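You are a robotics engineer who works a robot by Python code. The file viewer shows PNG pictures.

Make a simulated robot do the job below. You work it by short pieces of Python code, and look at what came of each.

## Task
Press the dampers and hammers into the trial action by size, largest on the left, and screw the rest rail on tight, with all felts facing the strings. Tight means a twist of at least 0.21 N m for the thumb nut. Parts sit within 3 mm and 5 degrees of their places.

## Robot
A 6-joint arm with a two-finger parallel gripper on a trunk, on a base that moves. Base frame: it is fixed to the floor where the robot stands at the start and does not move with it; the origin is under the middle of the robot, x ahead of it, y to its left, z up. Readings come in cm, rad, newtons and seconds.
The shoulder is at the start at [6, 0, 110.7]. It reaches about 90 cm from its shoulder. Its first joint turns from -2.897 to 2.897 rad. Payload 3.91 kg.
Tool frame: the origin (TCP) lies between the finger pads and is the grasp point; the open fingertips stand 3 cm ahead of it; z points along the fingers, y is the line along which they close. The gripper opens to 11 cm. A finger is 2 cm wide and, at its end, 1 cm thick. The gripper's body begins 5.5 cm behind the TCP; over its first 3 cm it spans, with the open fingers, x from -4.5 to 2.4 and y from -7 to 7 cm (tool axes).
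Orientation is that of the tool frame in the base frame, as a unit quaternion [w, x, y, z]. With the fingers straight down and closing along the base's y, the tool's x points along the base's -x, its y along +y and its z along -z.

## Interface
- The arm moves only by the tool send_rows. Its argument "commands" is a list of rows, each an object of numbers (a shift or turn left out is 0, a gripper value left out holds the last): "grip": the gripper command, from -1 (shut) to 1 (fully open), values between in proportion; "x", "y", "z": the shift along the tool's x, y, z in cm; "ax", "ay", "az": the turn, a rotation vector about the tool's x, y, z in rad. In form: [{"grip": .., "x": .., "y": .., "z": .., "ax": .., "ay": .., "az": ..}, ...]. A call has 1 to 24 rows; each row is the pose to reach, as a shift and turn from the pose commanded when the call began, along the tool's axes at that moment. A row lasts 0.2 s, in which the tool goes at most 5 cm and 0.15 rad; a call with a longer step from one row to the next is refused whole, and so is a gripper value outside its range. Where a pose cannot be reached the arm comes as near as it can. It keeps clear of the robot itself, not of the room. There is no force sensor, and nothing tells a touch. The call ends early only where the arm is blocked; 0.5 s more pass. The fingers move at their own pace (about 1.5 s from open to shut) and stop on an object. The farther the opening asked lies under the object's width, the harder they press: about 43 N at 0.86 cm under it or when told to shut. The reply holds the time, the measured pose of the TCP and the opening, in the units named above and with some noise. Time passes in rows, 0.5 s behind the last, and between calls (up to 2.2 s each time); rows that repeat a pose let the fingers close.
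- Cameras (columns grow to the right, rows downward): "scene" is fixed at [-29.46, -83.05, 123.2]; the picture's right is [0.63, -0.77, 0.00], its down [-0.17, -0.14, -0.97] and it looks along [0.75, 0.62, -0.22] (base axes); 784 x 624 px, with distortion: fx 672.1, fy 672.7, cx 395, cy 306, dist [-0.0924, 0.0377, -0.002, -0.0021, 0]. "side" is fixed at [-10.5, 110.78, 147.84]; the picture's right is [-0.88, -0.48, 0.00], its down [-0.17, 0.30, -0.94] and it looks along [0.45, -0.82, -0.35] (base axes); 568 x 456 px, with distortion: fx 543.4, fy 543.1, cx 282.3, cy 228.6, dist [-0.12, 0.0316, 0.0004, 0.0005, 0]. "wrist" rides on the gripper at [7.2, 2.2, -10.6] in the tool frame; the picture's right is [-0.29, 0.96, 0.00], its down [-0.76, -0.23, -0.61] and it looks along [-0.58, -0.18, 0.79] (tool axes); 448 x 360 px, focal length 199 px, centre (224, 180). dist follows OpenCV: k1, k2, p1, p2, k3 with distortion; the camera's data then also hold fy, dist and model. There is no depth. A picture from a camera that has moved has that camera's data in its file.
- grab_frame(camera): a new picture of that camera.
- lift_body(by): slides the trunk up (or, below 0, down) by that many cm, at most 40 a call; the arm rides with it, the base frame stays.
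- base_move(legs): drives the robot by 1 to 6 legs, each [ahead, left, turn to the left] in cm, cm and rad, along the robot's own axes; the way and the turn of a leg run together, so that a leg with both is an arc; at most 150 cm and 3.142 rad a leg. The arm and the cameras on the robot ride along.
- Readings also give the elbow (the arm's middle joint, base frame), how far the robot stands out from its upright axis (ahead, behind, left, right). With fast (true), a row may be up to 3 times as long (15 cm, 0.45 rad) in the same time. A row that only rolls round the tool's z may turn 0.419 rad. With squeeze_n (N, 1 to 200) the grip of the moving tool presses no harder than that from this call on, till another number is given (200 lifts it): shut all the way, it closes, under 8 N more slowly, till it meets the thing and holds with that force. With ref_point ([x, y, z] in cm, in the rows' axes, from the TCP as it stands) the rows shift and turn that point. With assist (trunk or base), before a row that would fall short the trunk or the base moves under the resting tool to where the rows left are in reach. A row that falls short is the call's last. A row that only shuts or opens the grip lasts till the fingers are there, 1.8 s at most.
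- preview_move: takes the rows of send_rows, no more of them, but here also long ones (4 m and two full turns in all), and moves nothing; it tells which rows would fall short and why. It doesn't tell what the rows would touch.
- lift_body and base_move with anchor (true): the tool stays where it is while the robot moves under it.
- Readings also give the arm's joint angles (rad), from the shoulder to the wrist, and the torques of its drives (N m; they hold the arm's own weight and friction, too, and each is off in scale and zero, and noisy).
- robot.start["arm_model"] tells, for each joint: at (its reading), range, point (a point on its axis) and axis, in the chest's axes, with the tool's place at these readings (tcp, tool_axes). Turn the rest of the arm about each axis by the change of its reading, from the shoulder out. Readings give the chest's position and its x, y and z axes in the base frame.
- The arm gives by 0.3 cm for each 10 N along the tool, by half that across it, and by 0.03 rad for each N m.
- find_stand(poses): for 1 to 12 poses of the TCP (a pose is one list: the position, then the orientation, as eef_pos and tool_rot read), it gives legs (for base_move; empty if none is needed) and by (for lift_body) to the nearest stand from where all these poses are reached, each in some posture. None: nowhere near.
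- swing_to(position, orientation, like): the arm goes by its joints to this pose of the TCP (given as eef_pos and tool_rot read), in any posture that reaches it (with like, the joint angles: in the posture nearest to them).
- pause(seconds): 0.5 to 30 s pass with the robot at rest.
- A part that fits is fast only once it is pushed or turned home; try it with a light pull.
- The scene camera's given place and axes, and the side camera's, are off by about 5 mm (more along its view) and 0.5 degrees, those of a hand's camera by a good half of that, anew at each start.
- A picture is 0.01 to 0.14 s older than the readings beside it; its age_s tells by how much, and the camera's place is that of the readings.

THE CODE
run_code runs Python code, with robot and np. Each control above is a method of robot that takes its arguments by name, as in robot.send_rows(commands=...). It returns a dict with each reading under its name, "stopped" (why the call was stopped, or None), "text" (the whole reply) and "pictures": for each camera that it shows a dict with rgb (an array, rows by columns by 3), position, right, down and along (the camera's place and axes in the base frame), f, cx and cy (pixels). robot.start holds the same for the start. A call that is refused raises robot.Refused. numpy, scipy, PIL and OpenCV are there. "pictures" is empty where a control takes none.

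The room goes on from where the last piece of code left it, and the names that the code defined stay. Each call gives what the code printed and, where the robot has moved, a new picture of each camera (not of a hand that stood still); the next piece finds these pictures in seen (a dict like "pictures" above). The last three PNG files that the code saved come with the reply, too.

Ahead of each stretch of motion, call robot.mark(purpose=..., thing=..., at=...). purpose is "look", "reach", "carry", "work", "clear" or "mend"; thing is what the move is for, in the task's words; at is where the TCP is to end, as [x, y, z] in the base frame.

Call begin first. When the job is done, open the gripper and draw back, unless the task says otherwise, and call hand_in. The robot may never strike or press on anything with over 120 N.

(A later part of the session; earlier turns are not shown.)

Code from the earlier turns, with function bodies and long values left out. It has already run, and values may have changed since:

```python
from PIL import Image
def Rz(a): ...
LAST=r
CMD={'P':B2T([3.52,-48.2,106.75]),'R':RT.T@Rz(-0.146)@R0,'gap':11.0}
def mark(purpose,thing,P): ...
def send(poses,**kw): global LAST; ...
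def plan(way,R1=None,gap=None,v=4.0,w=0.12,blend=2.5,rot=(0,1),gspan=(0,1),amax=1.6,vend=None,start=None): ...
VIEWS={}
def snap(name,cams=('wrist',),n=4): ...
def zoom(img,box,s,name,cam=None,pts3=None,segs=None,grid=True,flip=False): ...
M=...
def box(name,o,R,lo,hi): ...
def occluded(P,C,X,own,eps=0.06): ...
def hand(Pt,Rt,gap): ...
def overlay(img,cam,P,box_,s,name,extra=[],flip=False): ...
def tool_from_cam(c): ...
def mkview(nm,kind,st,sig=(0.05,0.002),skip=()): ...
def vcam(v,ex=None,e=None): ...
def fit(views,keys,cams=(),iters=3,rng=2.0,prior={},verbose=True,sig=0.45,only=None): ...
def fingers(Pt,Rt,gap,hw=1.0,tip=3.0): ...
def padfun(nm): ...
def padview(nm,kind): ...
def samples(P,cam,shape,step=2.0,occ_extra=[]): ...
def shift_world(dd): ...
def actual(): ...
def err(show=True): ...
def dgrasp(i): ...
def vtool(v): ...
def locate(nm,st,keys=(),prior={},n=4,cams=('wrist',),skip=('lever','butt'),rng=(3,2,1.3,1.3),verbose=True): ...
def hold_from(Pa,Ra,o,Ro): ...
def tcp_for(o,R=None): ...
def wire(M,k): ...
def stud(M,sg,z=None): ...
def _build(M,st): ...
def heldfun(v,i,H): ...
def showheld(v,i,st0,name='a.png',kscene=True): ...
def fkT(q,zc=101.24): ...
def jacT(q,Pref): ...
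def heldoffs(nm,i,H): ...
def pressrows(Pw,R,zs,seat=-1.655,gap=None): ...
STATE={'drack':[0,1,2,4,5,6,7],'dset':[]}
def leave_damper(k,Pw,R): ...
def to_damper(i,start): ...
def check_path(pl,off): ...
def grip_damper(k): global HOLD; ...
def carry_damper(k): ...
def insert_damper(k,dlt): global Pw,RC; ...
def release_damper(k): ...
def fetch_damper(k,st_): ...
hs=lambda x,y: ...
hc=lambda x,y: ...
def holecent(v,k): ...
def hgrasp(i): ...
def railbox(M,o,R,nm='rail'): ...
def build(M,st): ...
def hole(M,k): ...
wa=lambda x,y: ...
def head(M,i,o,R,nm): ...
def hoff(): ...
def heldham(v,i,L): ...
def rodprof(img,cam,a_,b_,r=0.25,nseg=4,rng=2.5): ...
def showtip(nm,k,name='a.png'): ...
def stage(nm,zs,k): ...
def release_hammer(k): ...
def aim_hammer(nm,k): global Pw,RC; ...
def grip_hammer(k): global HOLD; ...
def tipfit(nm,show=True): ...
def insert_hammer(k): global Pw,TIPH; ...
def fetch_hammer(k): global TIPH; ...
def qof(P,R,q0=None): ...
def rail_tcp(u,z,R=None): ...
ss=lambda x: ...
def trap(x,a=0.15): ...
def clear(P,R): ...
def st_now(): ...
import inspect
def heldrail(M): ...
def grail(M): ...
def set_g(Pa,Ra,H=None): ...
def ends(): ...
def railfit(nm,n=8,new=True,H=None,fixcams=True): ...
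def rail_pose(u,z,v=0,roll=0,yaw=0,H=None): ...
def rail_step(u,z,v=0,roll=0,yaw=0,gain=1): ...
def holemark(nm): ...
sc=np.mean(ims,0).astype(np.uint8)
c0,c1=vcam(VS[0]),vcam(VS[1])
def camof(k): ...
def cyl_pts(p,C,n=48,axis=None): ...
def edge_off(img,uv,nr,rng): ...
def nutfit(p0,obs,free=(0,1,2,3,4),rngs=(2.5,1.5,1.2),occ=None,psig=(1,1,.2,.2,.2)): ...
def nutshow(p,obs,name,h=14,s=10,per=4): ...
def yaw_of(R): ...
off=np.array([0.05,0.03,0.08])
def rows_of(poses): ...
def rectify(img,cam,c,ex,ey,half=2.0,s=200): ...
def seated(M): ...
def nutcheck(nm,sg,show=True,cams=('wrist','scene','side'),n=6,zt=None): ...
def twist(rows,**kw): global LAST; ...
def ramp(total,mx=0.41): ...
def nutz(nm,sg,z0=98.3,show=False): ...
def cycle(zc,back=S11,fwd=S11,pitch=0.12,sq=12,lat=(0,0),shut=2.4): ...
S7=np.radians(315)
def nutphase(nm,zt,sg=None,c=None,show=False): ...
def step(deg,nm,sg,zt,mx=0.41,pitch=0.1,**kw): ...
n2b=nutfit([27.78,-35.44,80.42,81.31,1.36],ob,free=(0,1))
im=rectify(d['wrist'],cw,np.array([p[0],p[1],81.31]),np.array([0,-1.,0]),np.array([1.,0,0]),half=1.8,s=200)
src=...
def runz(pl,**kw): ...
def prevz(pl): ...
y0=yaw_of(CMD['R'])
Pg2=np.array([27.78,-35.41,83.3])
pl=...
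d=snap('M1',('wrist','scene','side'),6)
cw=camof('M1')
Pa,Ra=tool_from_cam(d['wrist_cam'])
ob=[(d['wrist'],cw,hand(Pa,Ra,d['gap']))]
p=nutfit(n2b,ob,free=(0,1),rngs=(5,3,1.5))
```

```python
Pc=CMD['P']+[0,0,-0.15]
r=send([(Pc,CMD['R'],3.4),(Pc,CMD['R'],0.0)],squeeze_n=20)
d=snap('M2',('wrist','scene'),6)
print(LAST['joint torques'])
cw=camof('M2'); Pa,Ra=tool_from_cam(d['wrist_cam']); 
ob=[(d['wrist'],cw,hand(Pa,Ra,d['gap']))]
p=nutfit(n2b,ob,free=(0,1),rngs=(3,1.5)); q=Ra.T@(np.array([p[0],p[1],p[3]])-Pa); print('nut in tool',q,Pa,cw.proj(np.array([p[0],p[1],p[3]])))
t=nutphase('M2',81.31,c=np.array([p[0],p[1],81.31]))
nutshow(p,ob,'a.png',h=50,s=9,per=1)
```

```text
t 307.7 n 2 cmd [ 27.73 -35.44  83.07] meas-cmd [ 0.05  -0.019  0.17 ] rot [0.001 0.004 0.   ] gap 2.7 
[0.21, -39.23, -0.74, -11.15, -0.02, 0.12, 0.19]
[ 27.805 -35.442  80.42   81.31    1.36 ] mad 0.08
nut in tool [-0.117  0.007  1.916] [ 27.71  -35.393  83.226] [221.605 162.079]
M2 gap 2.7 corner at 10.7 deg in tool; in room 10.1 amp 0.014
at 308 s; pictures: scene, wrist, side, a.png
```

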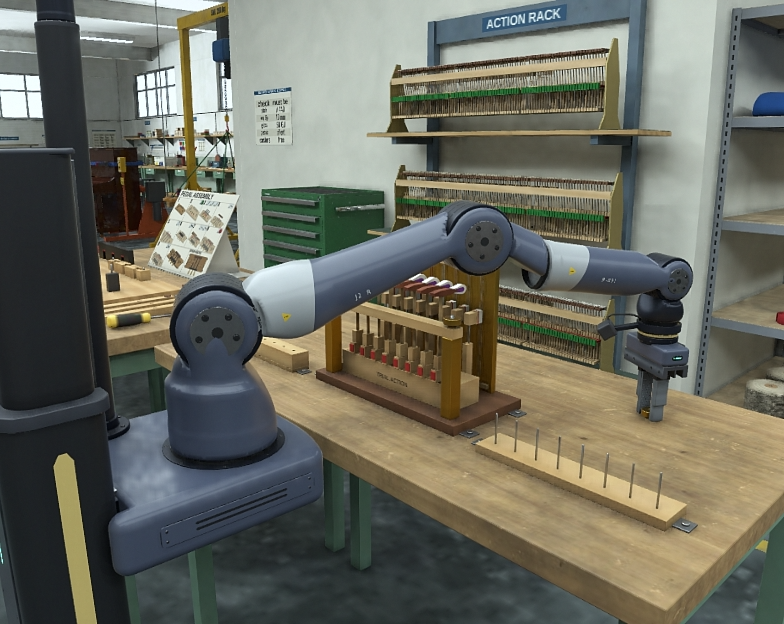

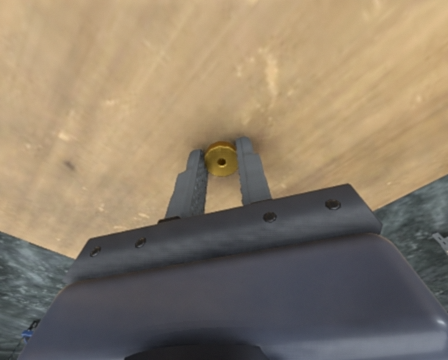

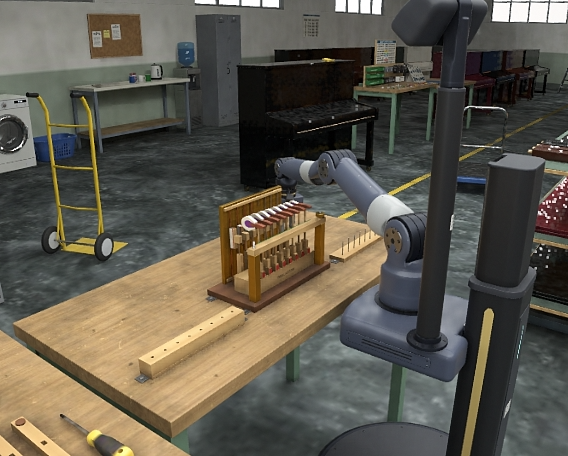

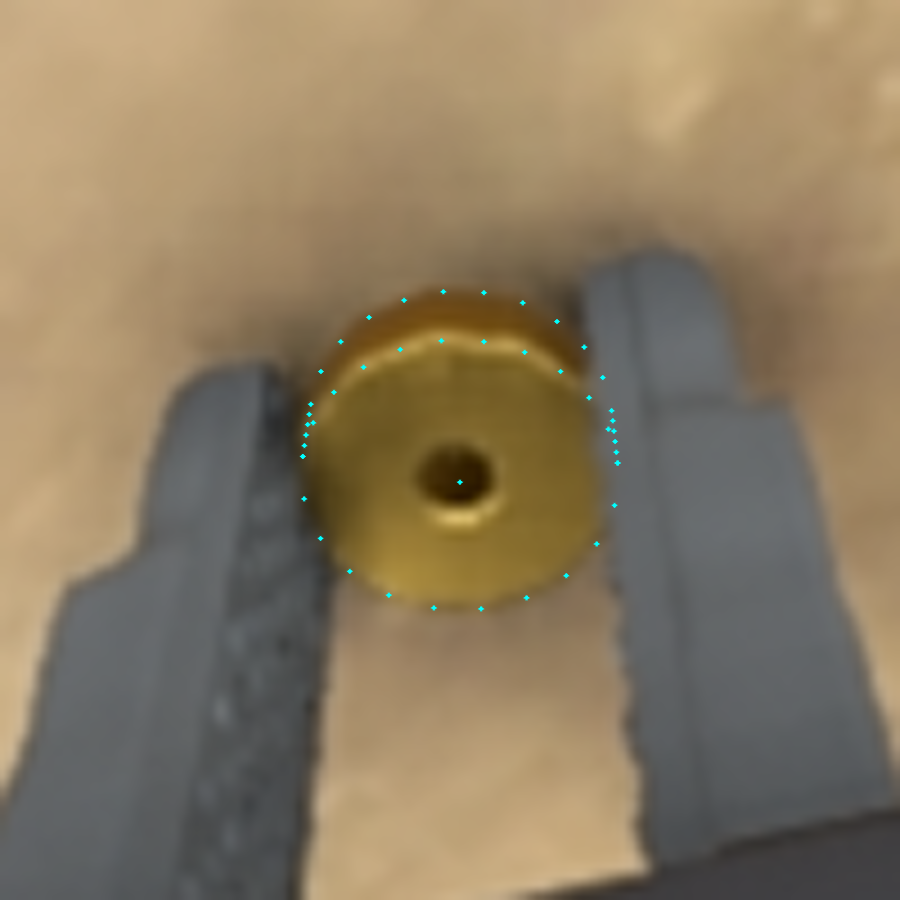

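```python
NUT=np.array([-0.09,0.0,3.22])
y0=yaw_of(CMD['R']); TURN=3.42; Rs=Rz(TURN)@CMD['R']; Ps=stud(M,1,98.36+0.45)-Rs@NUT; Pc=Ps-np.array([0.0,0.12,0.12])
for vv in np.arange(3.6,5.0,0.05):
    pl=planz([CMD['P']+[-1,1,13],[15,-19,111.5],Pc*[1,1,0]+[0,0,111.5],Pc],0.0,v=vv,blend=[8,10,5.5],vend=(0.8,0.8))
    if len(pl)<=24: break
w=np.ones(len(pl)); w[0]=w[-1]=0.5; A=np.cumsum(w)/w.sum()*TURN
pl=[(p_[0],a_,None) for p_,a_ in zip(pl,A)]
OB=[([13.0,-13.3,80],[14.6,12.8,104.5]),([0.9,-11.5,99],[10.5,10.9,102.8]),([-0.8,-17,80],[2.2,16.3,96.6]),([-0.8,-16.9,80],[2.2,-13.9,98.4])]
def hclear(P,R,gap,nut=True):
    pts=[]
    for b in hand(P,R,gap)+[box('cam',P,R,[5,0,-13],[9.5,4.5,-8.3])]:
        g=np.stack(np.meshgrid(*[np.linspace(b[4][k],b[5][k],7) for k in range(3)]),-1).reshape(-1,3); pts.append(g@R.T+P)
    X=np.vstack(pts)
    return [round(float(np.linalg.norm(np.maximum(0,np.maximum(np.array(lo)-X,X-np.array(hi))),axis=1).min()),1) for lo,hi in OB]
print(vv,len(pl),np.diff(A).max())
for P_,a_,_ in pl: print(P_.round(1),round(np.degrees(a_+y0)),hclear(P_,Rz(a_)@CMD['R'],2.7))
print(prevz(pl))
```

```text
3.899999999999999 24 0.14869565217391356
[ 27.7 -35.4  84.1] -25 [15.3, 19.0, 21.4, 21.4]
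[ 27.5 -35.2  86.6] -17 [15.7, 19.0, 20.7, 20.8]
[ 27.1 -34.8  90.4] -8 [16.1, 19.1, 20.2, 20.1]
[ 26.3 -33.8  94.1] 0 [16.2, 19.0, 20.0, 19.6]
[ 25.1 -32.3  97.4] 9 [15.0, 18.6, 20.0, 19.3]
[ 23.5 -30.2 100.2] 17 [12.7, 16.4, 20.0, 19.0]
[ 21.7 -27.8 102.7] 26 [10.6, 14.4, 19.5, 18.6]
[ 19.9 -25.4 105.1] 34 [9.0, 13.1, 17.7, 17.3]
[ 18.  -22.8 107.4] 43 [7.3, 11.1, 16.1, 15.4]
[ 16.2 -19.9 109.2] 51 [4.6, 8.2, 15.0, 14.0]
[ 14.4 -16.7 110.5] 60 [3.2, 6.0, 14.4, 13.1]
[ 12.7 -13.3 111.2] 68 [3.7, 5.4, 14.0, 12.5]
[ 11.1  -9.8 111.5] 77 [3.9, 5.6, 13.4, 12.4]
[  9.6  -6.2 111.5] 86 [4.0, 5.7, 12.8, 13.1]
[  8.1  -2.7 111.5] 94 [4.6, 5.7, 12.3, 14.6]
[  6.6   0.9 111.5] 103 [5.5, 5.7, 12.0, 16.8]
[  5.1   4.5 111.5] 111 [6.5, 5.7, 11.9, 19.3]
[  3.6   8.1 111.5] 120 [7.8, 5.7, 11.9, 22.2]
[  2.2  11.4 111.3] 128 [9.0, 5.4, 11.6, 25.0]
[  1.3  13.5 110. ] 137 [9.7, 4.2, 10.3, 26.3]
[  0.9  14.6 107.5] 145 [10.3, 2.0, 7.9, 26.3]
[  0.8  14.7 104.3] 154 [8.9, 1.1, 4.7, 24.6]
[  0.8  14.7 102.6] 162 [7.1, 0.5, 3.0, 23.9]
[  0.8  14.7 101.9] 166 [6.4, 0.5, 2.3, 23.7]
every row is in reach
at 308 s; pictures: scene, wrist, side
```

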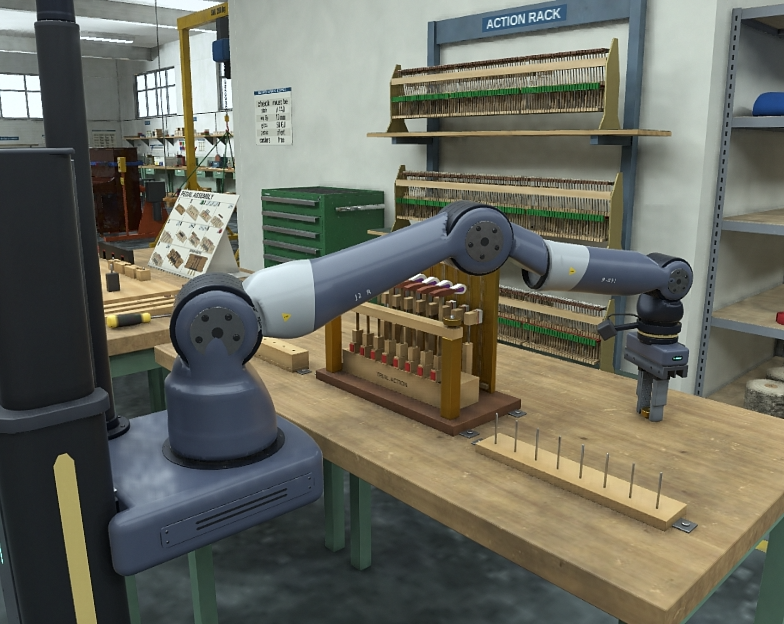

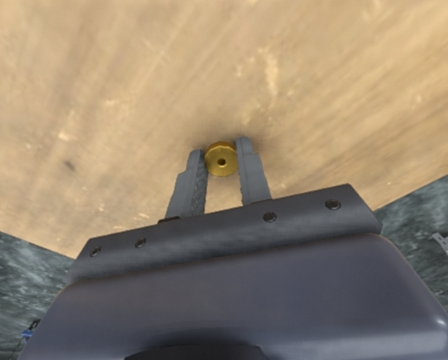

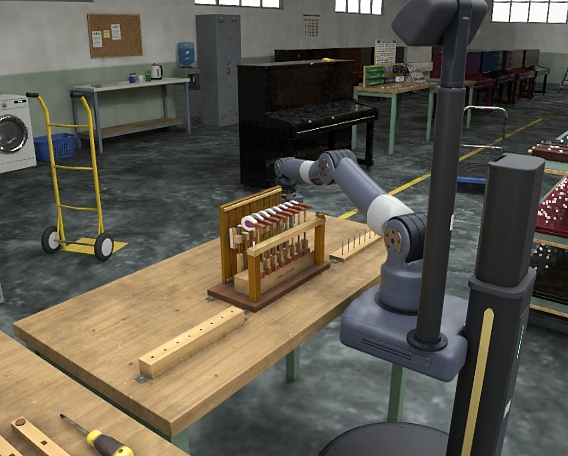

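```python
mark('carry','thumb nut',Ps)
r=runz(pl)
print(LAST['joint angles'])
def rightnut(M): return [box('_nutR',stud(M,-1,96.53),np.eye(3),[-1.3,-1.3,0],[1.3,1.3,1.45])]
STATE['extra']=[seated,rightnut]
v,Pa,Ra=nutcheck('M3',1)
P=build(M,st_now())
overlay(VIEWS['M3']['wrist'],vcam(v),P,(100,30,340,230),4,'b.png',v['occ'])
```

```text
t 313.5 n 24 cmd [  0.812  14.682 101.91 ] meas-cmd [-0.042 -0.066  0.11 ] rot [ 0.002 -0.    -0.002] gap 2.7 q7 -2.382 tq [0.78, -18.5, -0.78, -10.37, -0.01, 0.05, 0.11] 
[-0.522, 0.314, 0.0, 1.606, 0.0, 1.222, -2.382]
   act-cmd [-0.068  0.014  0.082] rot [0.001, 0.0032, -0.0015]
   TCP-stud [  0.02   -0.127 101.992] held nut bottom - stud top [-0.078 -0.102  0.413] bore px [221.36 161.62] expected [221.39 161.77]
at 314 s; pictures: scene, wrist, side, a.png, b.png
```

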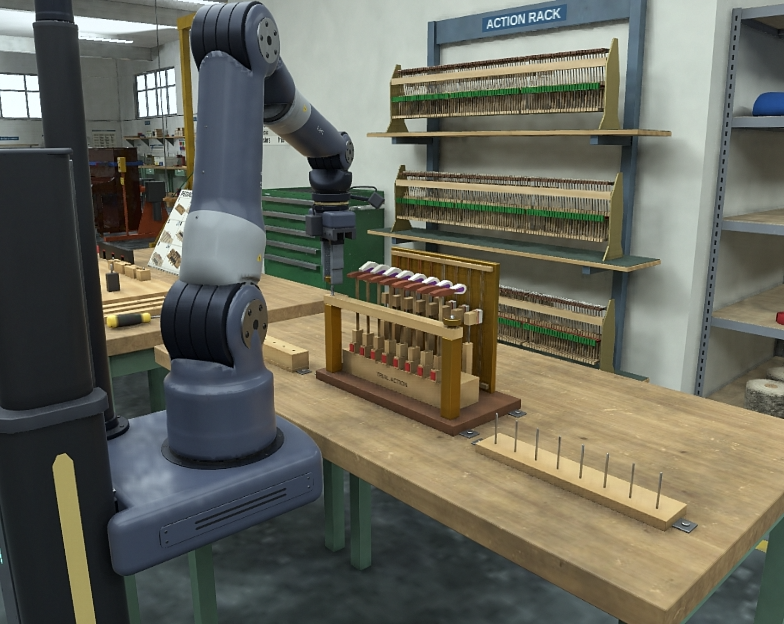

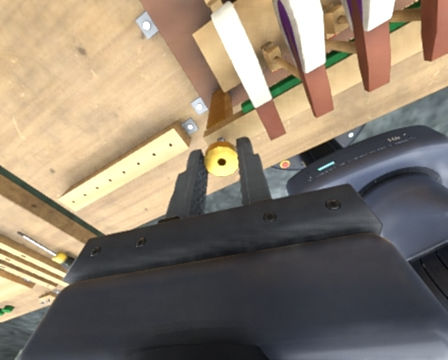

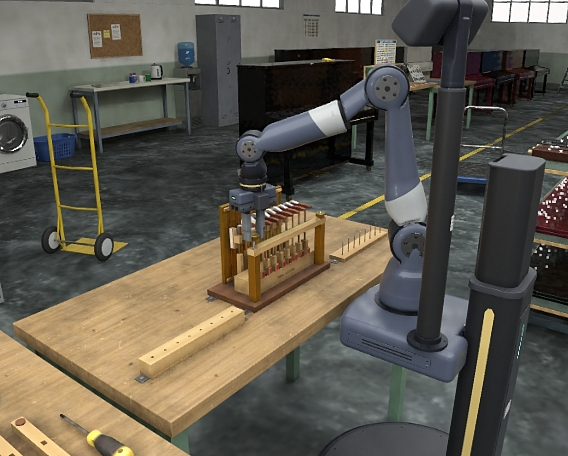

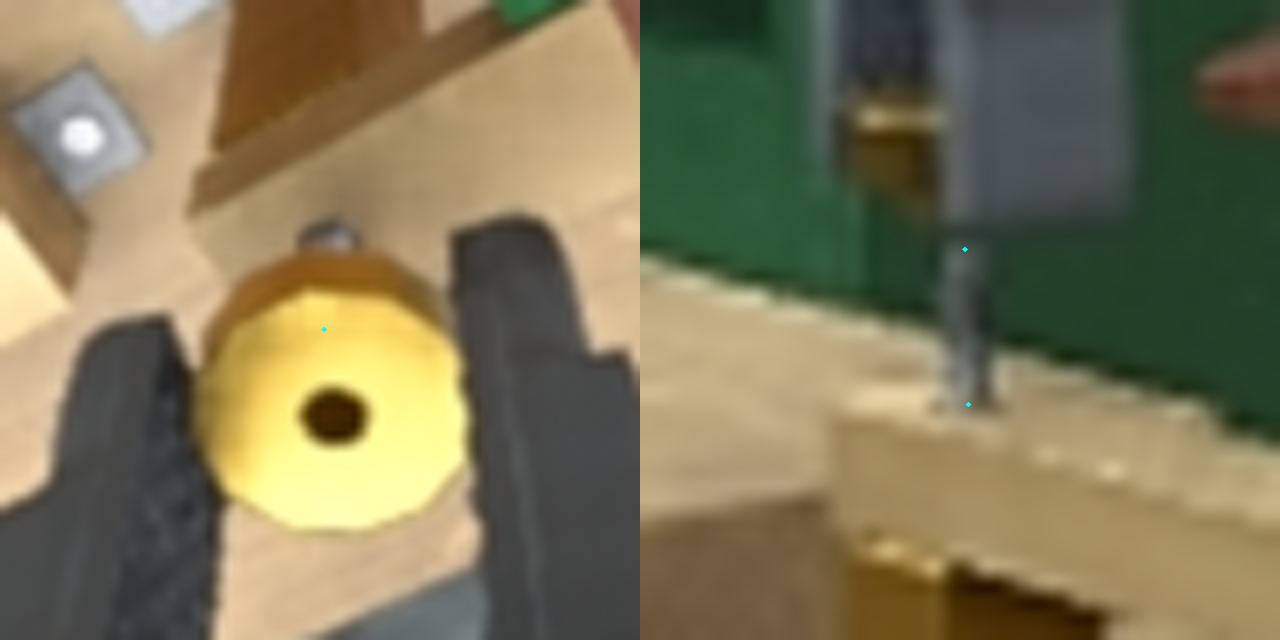

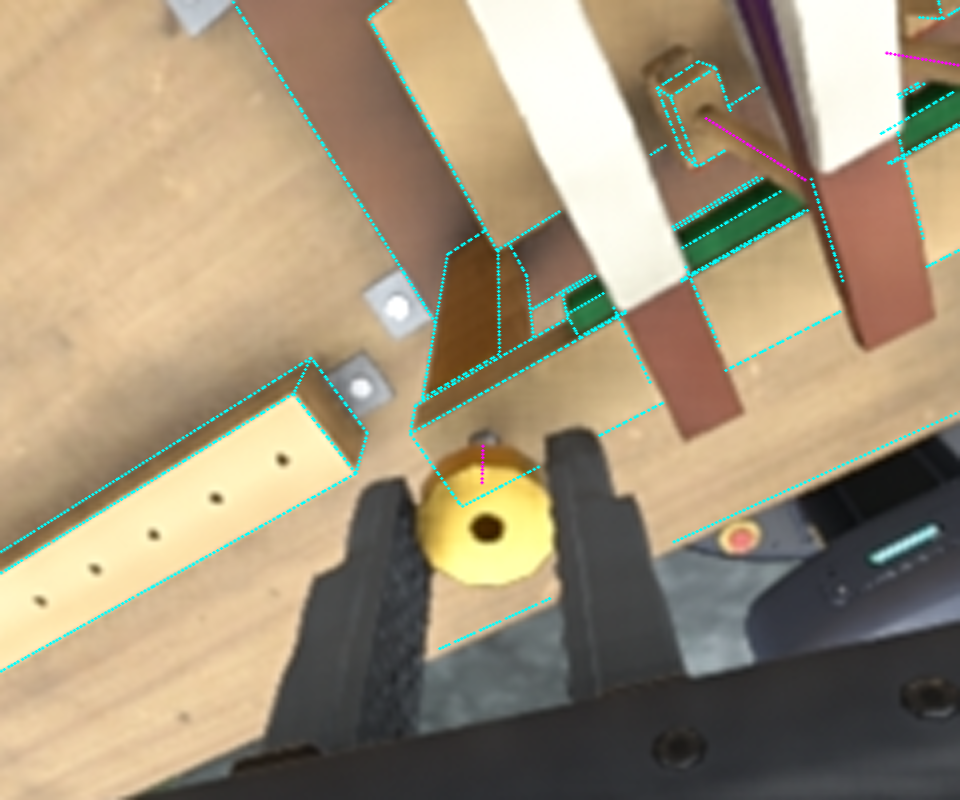

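```python
e=Pa-CMD['P']; ee=0.7*e+0.3*np.array([0.02,0.1,0.08])
Pt=stud(M,1)-Ra@NUT-ee; Rs=CMD['R']
mark('carry','thumb nut',Pt+[0,0,-1.4])
r=send([(Pt+[0,0,0.25],Rs,None),(Pt+[0,0,0.08],Rs,None),(Pt+[0,0,-0.12],Rs,None),(Pt+[0,0,-0.35],Rs,None)])
print(LAST['joint torques'])
v,Pa,Ra=nutcheck('M4',1)
```

```text
t 314.8 n 4 cmd [  0.864  14.758 101.148] meas-cmd [-0.047  0.026  0.102] rot [ 0.     0.002 -0.002] gap 2.7 
[-0.04, -18.02, -0.51, -10.95, -0.06, -0.58, 0.18]
   act-cmd [0.001 0.09  0.155] rot [-0.001, 0.0058, -0.0015]
   TCP-stud [  0.14    0.025 101.303] held nut bottom - stud top [ 0.034  0.043 -0.276] bore px [221.4  161.64] expected [221.38 161.76]
at 315 s; pictures: scene, wrist, side, a.png
```

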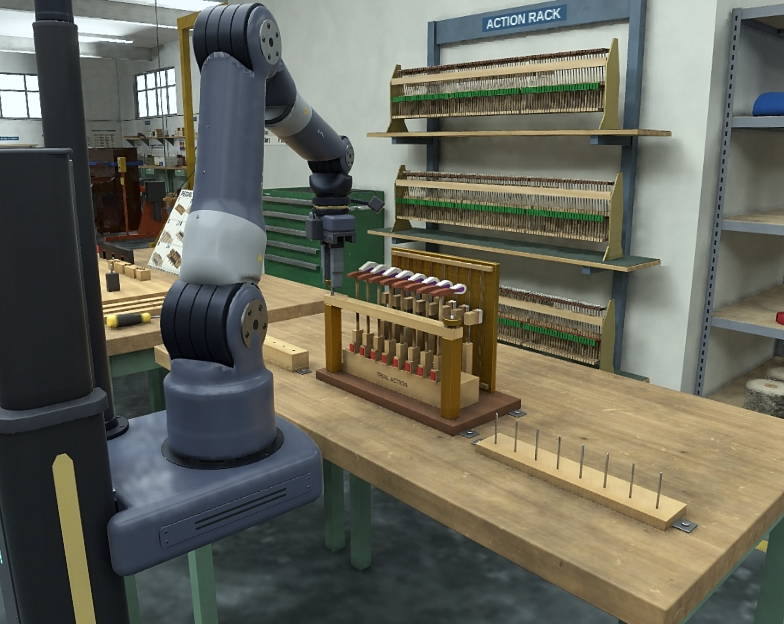

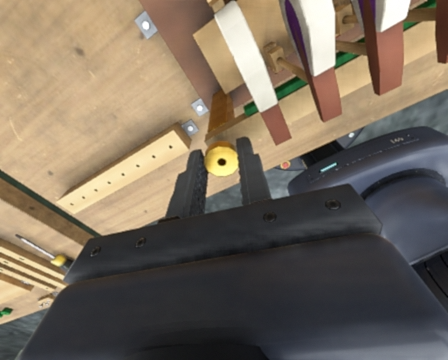

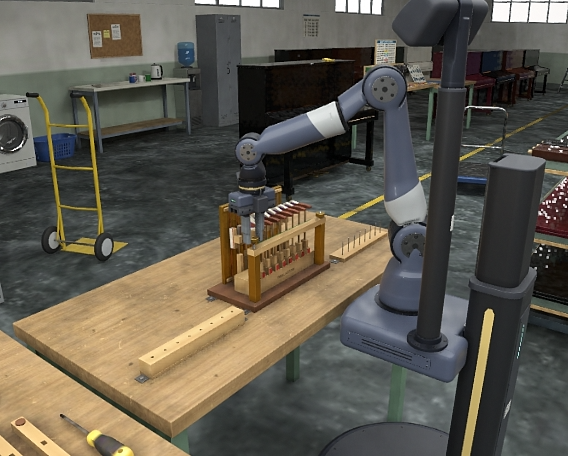

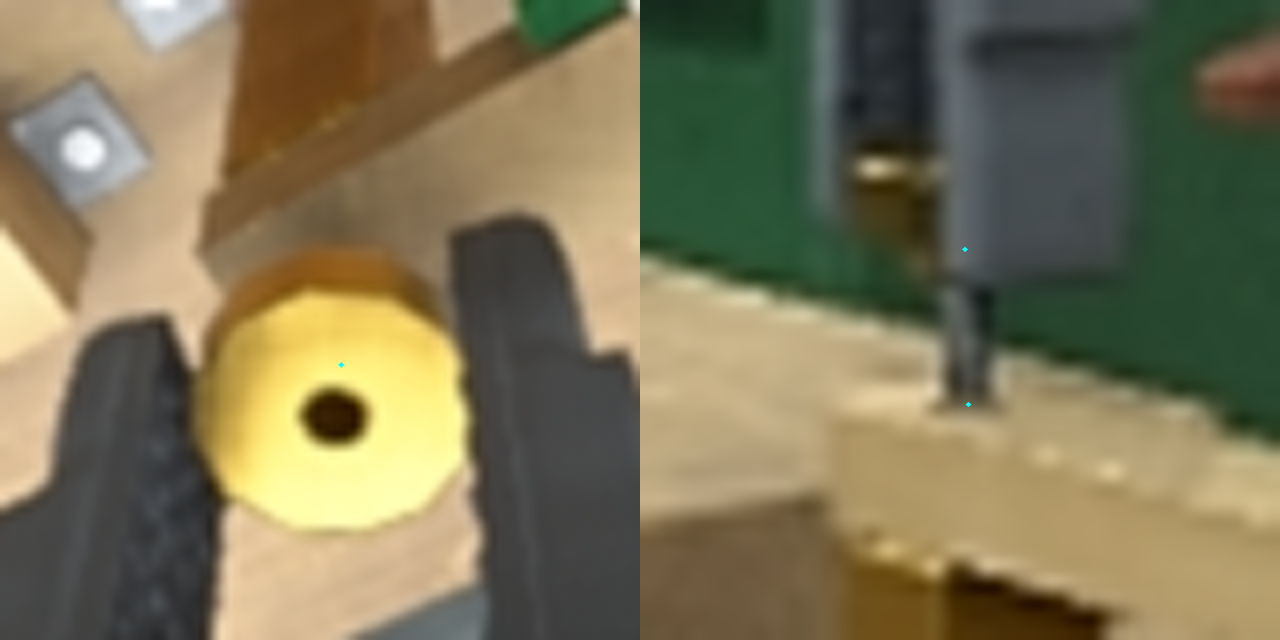

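```python
def ecc(a_,ex): 
    """bench shift of the TCP that keeps the held nut's axis in place through a clockwise turn a_"""
    q=np.array([ex,0,0]); return CMD['R']@q-CMD['R']@Rz(a_)@q
fr=np.array([0.12,0.36,0.6,0.84,1.0]); dz=-1.28
r=twist([(-0.49*f,ecc(-0.49*f,NUT[0])+np.array([-0.03,-0.04,dz])*f,None) for f in fr])
v,Pa,Ra=nutcheck('M5',1); nutz('M5',1); t=nutphase('M5',98.3,1)
```

```text
t 316.1 n 5 cmd [ 0.834 14.762 99.868] meas-cmd [-0.049  0.038  0.382] rot [-0.002  0.002 -0.006] gap 2.68 q7 -2.861 tq [-0.17, -16.18, -0.59, -9.24, 0.17, -0.39, 0.09] 
   act-cmd [-0.028  0.09   0.306] rot [-0.0036, 0.0037, -0.0092]
   TCP-stud [  0.081   0.029 100.174] held nut bottom - stud top [-0.019 -0.004 -1.406] bore px [221.69 161.85] expected [221.44 161.77]
M5 tip off [-0.003 -0.001] nut top (tip-based) 98.296 (model axis) 98.3 nut top in tool z 1.874 px [221.77 161.94] [221.45 162.38]
M5 gap 2.68 corner at 11.7 deg in tool; in room 27.7 amp 0.04
at 316 s; pictures: scene, wrist, side, a.png
```

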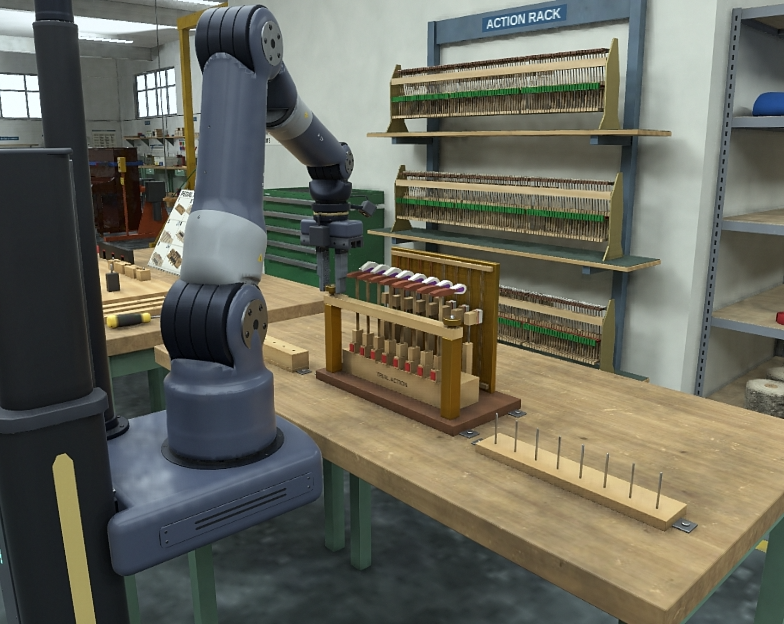

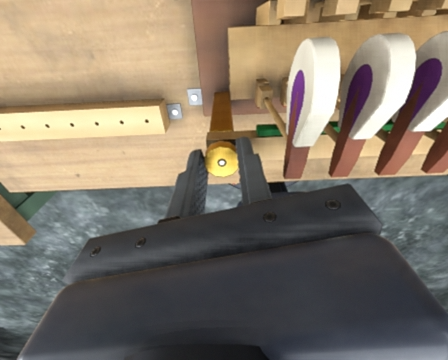

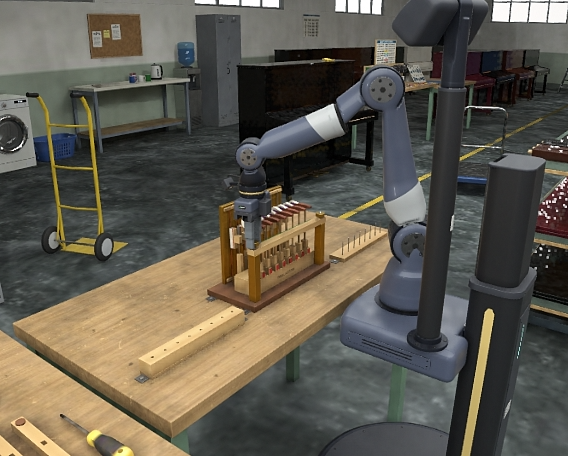

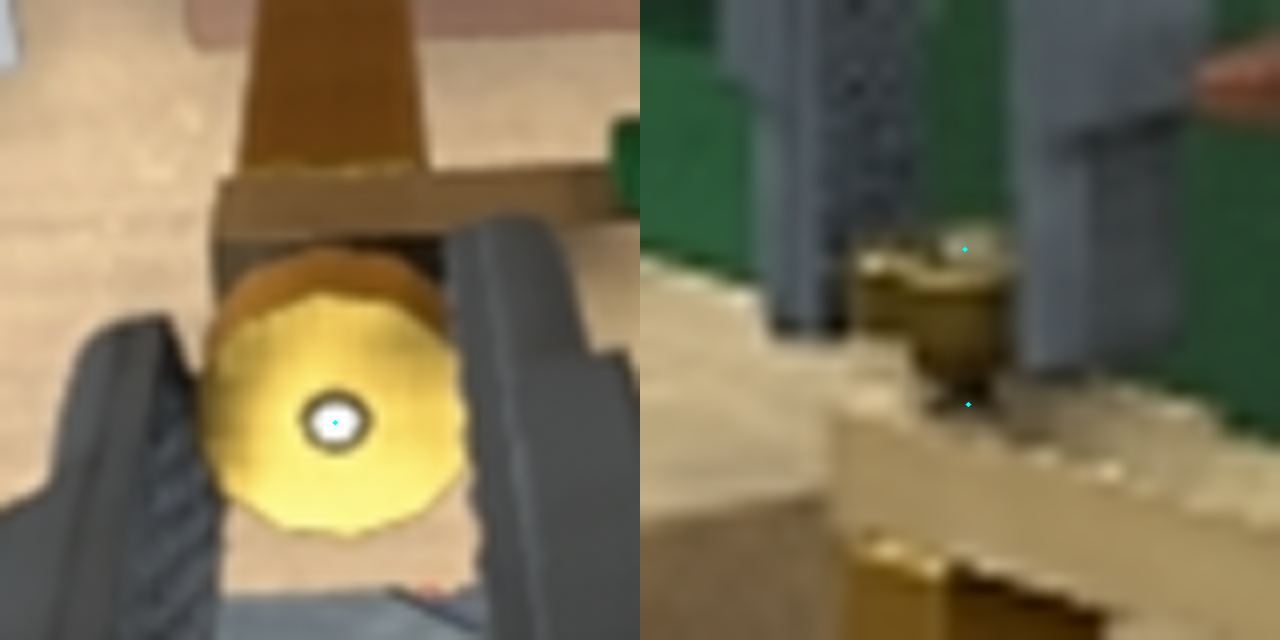

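```python
mark('work','thumb nut',CMD['P'])
A=ramp(5.76)
r=twist([(a_,ecc(a_,NUT[0])+np.array([0,0,-0.03*a_/5.76]),None) for a_ in A])
v,Pa,Ra=nutcheck('M6',1); nutz('M6',1); t=nutphase('M6',98.22,1)
```

```text
t 319.8 n 16 cmd [ 0.811 14.803 99.838] meas-cmd [0.031 0.086 0.272] rot [ 0.003 -0.005  0.003] gap 2.67 q7 2.887 tq [1.0, -15.29, -0.65, -9.49, -0.39, -0.25, 0.21] 
   act-cmd [-0.071  0.072  0.205] rot [-0.0003, -0.0023, 0.0037]
   TCP-stud [  0.015   0.052 100.043] held nut bottom - stud top [-0.042 -0.012 -1.537] bore px [221.71 160.47] expected [221.42 161.78]
M6 tip off [-0.003  0.01 ] nut top (tip-based) 98.283 (model axis) 98.28 nut top in tool z 1.763 px [221.4  162.38] [221.39 162.92]
M6 gap 2.67 corner at 9.7 deg in tool; in room 25.0 amp 0.025
at 320 s; pictures: scene, wrist, side, a.png
```

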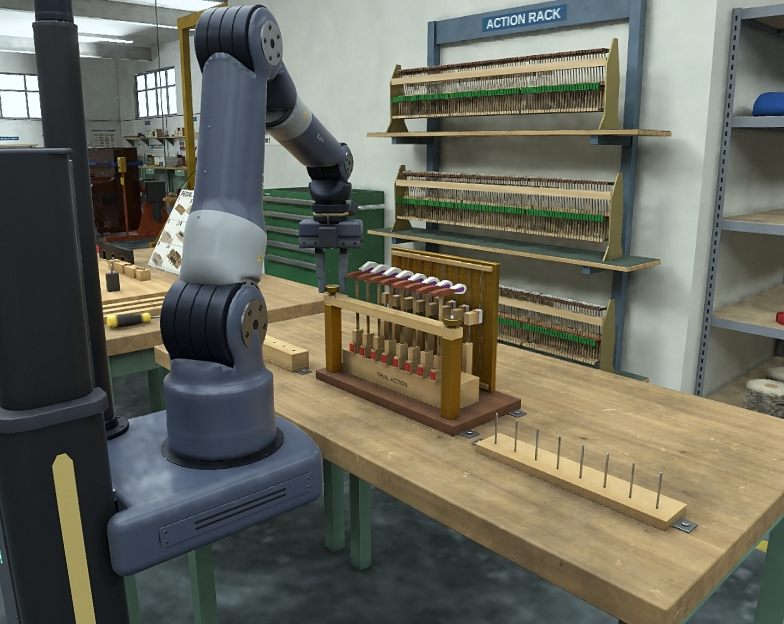

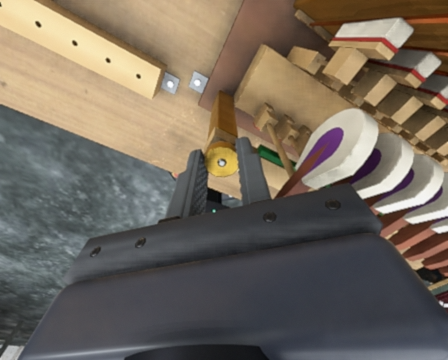

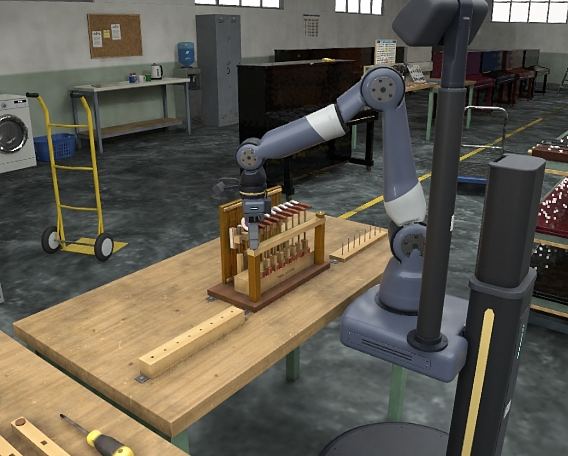

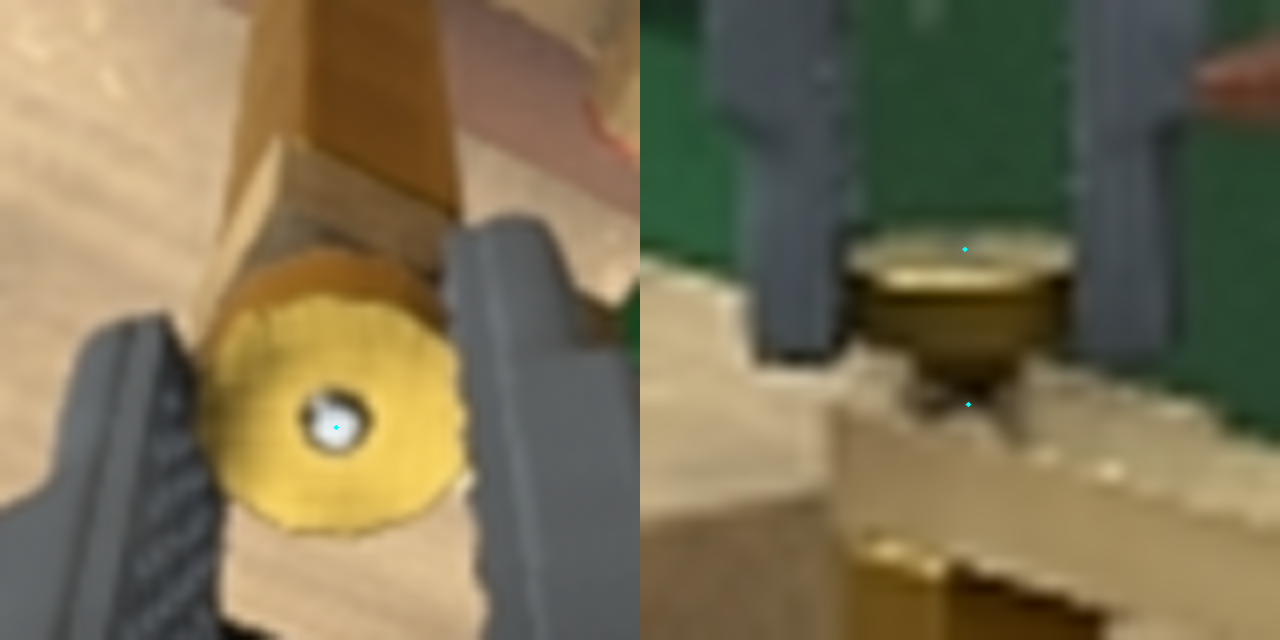

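```python
s=stud(M,1); lat=(s[0]+0.04-CMD['P'][0],s[1]-0.07-CMD['P'][1]); print(s,lat)
mark('work','thumb nut',[s[0],s[1],99.9])
r=cycle(99.95,back=np.radians(298.5),fwd=np.radians(298.5),pitch=0.14,sq=28,shut=0.0,lat=lat)
v,Pa,Ra=nutcheck('M7',1); nutz('M7',1,z0=98.15); t=nutphase('M7',98.15,1)
```

```text
[ 0.725 14.823 98.36 ] (np.float64(-0.045806148331149266), np.float64(-0.04978779557573887))
t 324.1 n 16 cmd [ 0.765 14.753 99.95 ] meas-cmd [ 0.105 -0.052  0.11 ] rot [-0.002 -0.002  0.001] gap 2.71 q7 -2.318 tq [-0.17, -18.23, -0.9, -12.19, 0.35, -0.38, 0.07] 
t 327.3 n 14 cmd [ 0.765 14.753 99.834] meas-cmd [0.036 0.07  0.106] rot [0.    0.004 0.001] gap 2.7 q7 2.887 tq [0.94, -17.63, -0.61, -9.6, -0.72, -0.03, 0.12] 
   act-cmd [-0.007  0.112  0.069] rot [0.0013, 0.0045, 0.0004]
   TCP-stud [ 0.033  0.042 99.903] held nut bottom - stud top [-0.045 -0.017 -1.677] bore px [221.54 161.14] expected [221.41 161.78]
M7 tip off [0.036 0.014] nut top (tip-based) 98.268 (model axis) 98.208 nut top in tool z 1.695 px [221.59 162.88] [221.42 163.54]
M7 gap 2.7 corner at 9.3 deg in tool; in room 24.8 amp 0.021
at 327 s; pictures: scene, wrist, side, a.png
```

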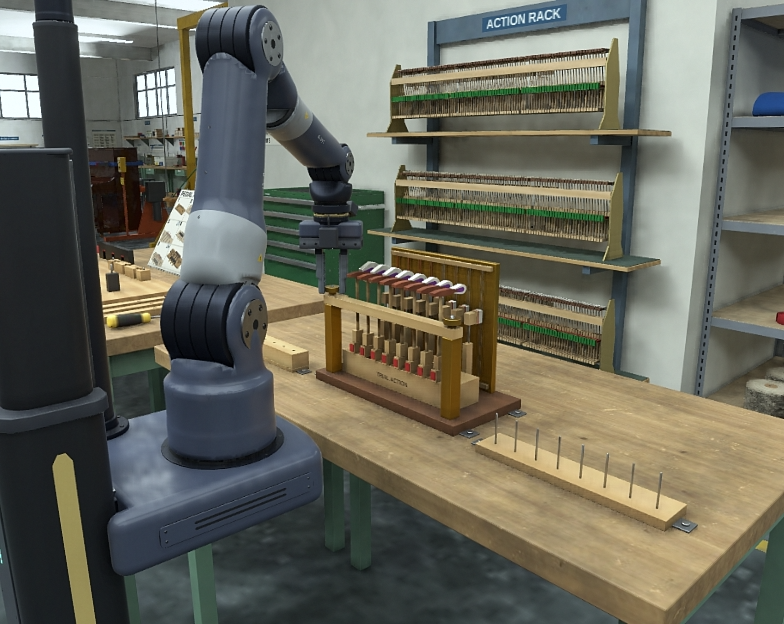

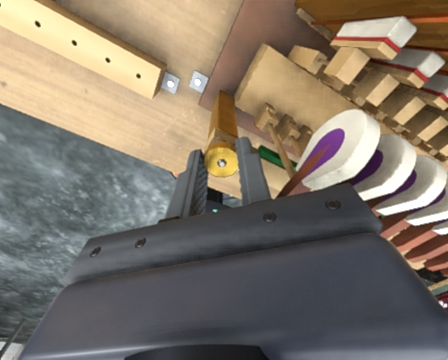

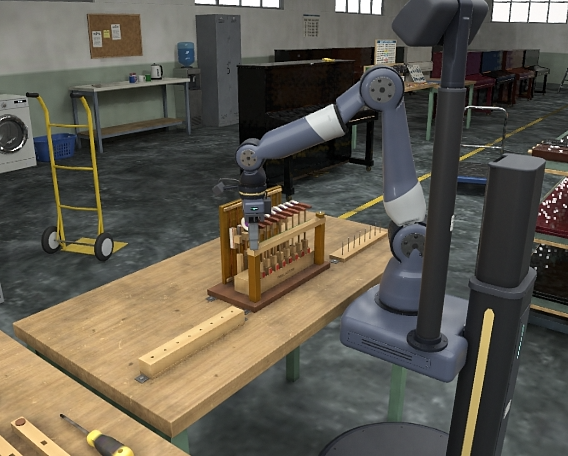

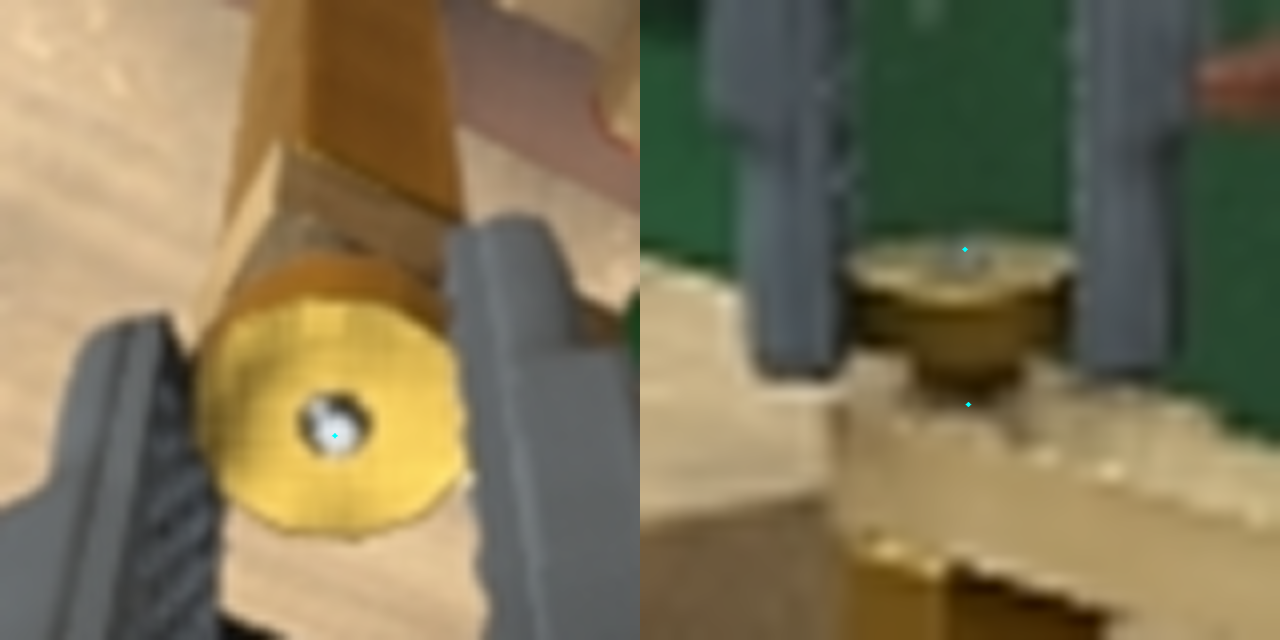

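```python
r=cycle(99.92,back=np.radians(295.7),fwd=np.radians(295.7),pitch=0.11,sq=28,shut=0.0,lat=(-0.02,-0.02))
v,Pa,Ra=nutcheck('M8',1); nutz('M8',1,z0=98.1); t=nutphase('M8',98.1,1)
```

```text
t 331.8 n 16 cmd [ 0.745 14.733 99.92 ] meas-cmd [0.146 0.032 0.16 ] rot [ 0.     0.002 -0.002] gap 2.52 q7 -2.271 tq [0.14, -18.8, -0.49, -11.77, 0.37, -0.71, 0.1] 
t 335.0 n 14 cmd [ 0.745 14.733 99.83 ] meas-cmd [-0.033  0.077  0.17 ] rot [-0.004 -0.002 -0.003] gap 2.52 q7 2.896 tq [0.27, -17.82, -0.72, -9.73, -0.21, 0.17, 0.16] 
   act-cmd [-0.051  0.099  0.086] rot [-0.0027, -0.0003, -0.0008]
   TCP-stud [-0.031  0.009 99.916] held nut bottom - stud top [-0.095 -0.063 -1.664] bore px [222.08 159.89] expected [221.39 161.78]
M8 tip off [0.033 0.049] nut top (tip-based) 98.209 (model axis) 98.127 nut top in tool z 1.789 px [221.18 161.46] [220.87 162.53]
M8 gap 2.52 corner at 8.7 deg in tool; in room 24.2 amp 0.017
at 335 s; pictures: scene, wrist, side, a.png
```

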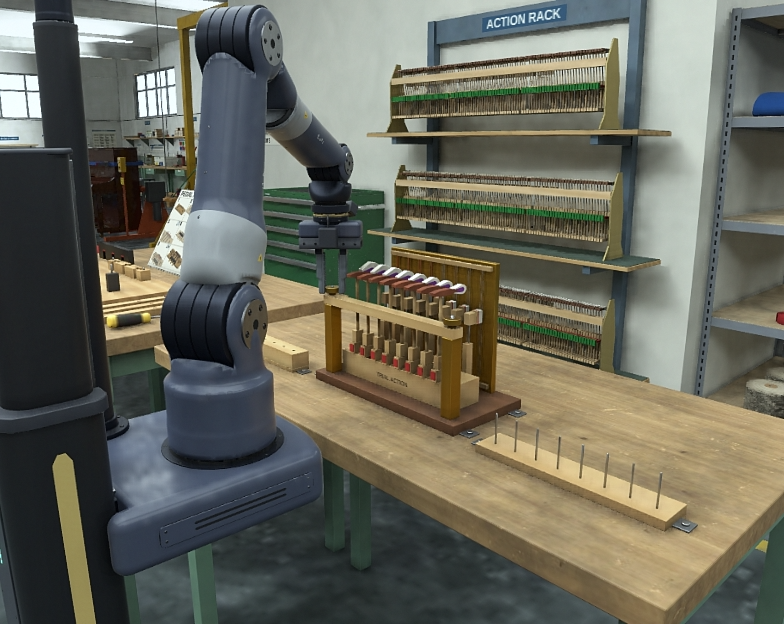

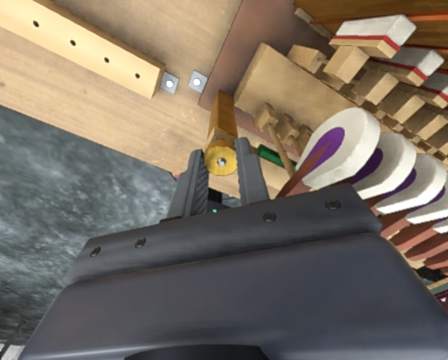

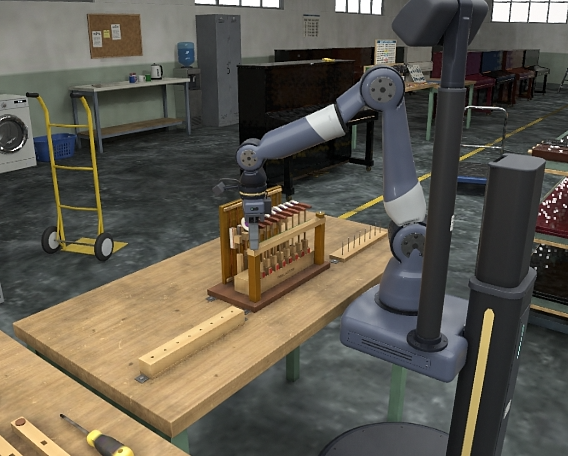

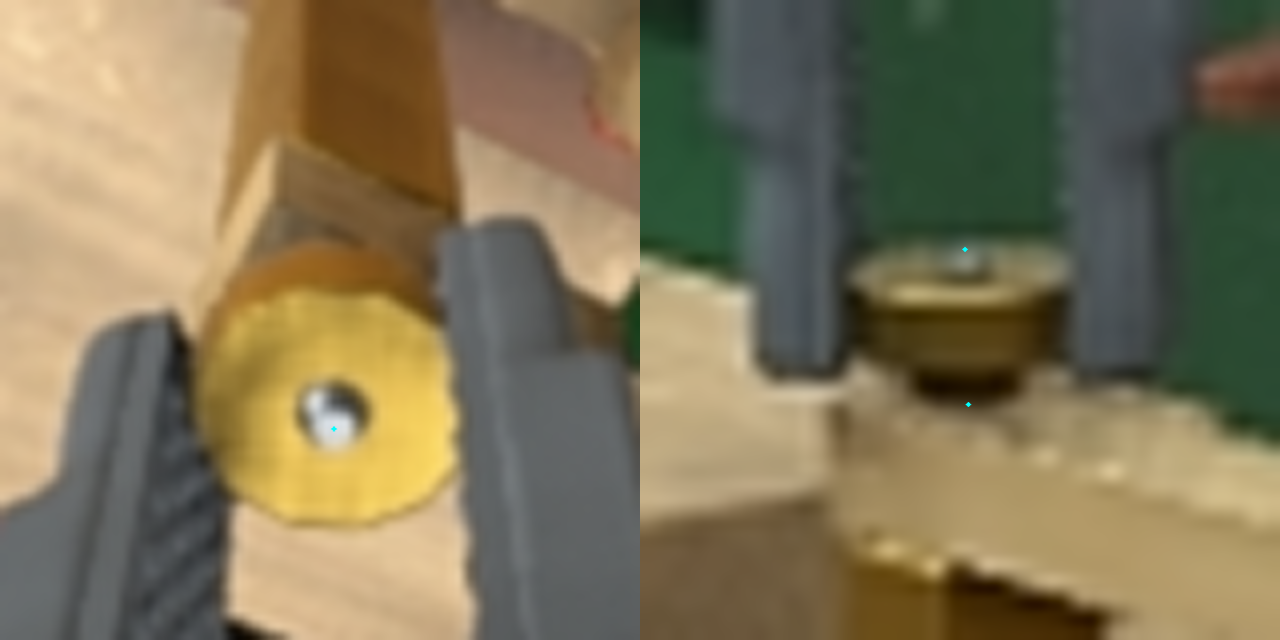

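```python
r=cycle(99.9,back=S7,fwd=S7,pitch=0.1,sq=28,shut=0.0)
v,Pa,Ra=nutcheck('M9',1); nutz('M9',1,z0=98.04); t=nutphase('M9',98.04,1)
```

```text
t 339.9 n 17 cmd [ 0.745 14.733 99.9  ] meas-cmd [0.059 0.07  0.13 ] rot [ 0.     0.    -0.002] gap 2.52 q7 -2.606 tq [1.35, -17.12, -0.53, -9.55, -0.62, 0.07, 0.08] 
t 343.5 n 15 cmd [ 0.745 14.733 99.812] meas-cmd [0.01  0.063 0.118] rot [-0.003 -0.004 -0.001] gap 2.52 q7 2.894 tq [0.26, -16.98, -0.7, -9.48, -0.1, 0.28, 0.19] 
   act-cmd [-0.05   0.116  0.084] rot [-0.0018, -0.0036, -0.0017]
   TCP-stud [-0.03   0.026 99.896] held nut bottom - stud top [-0.083 -0.042 -1.684] bore px [221.79 159.52] expected [221.41 161.8 ]
M9 tip off [0.053 0.084] nut top (tip-based) 98.231 (model axis) 98.095 nut top in tool z 1.802 px [221.59 161.56] [220.78 162.47]
M9 gap 2.52 corner at 20.1 deg in tool; in room 5.7 amp 0.012
at 343 s; pictures: scene, wrist, side, a.png
```

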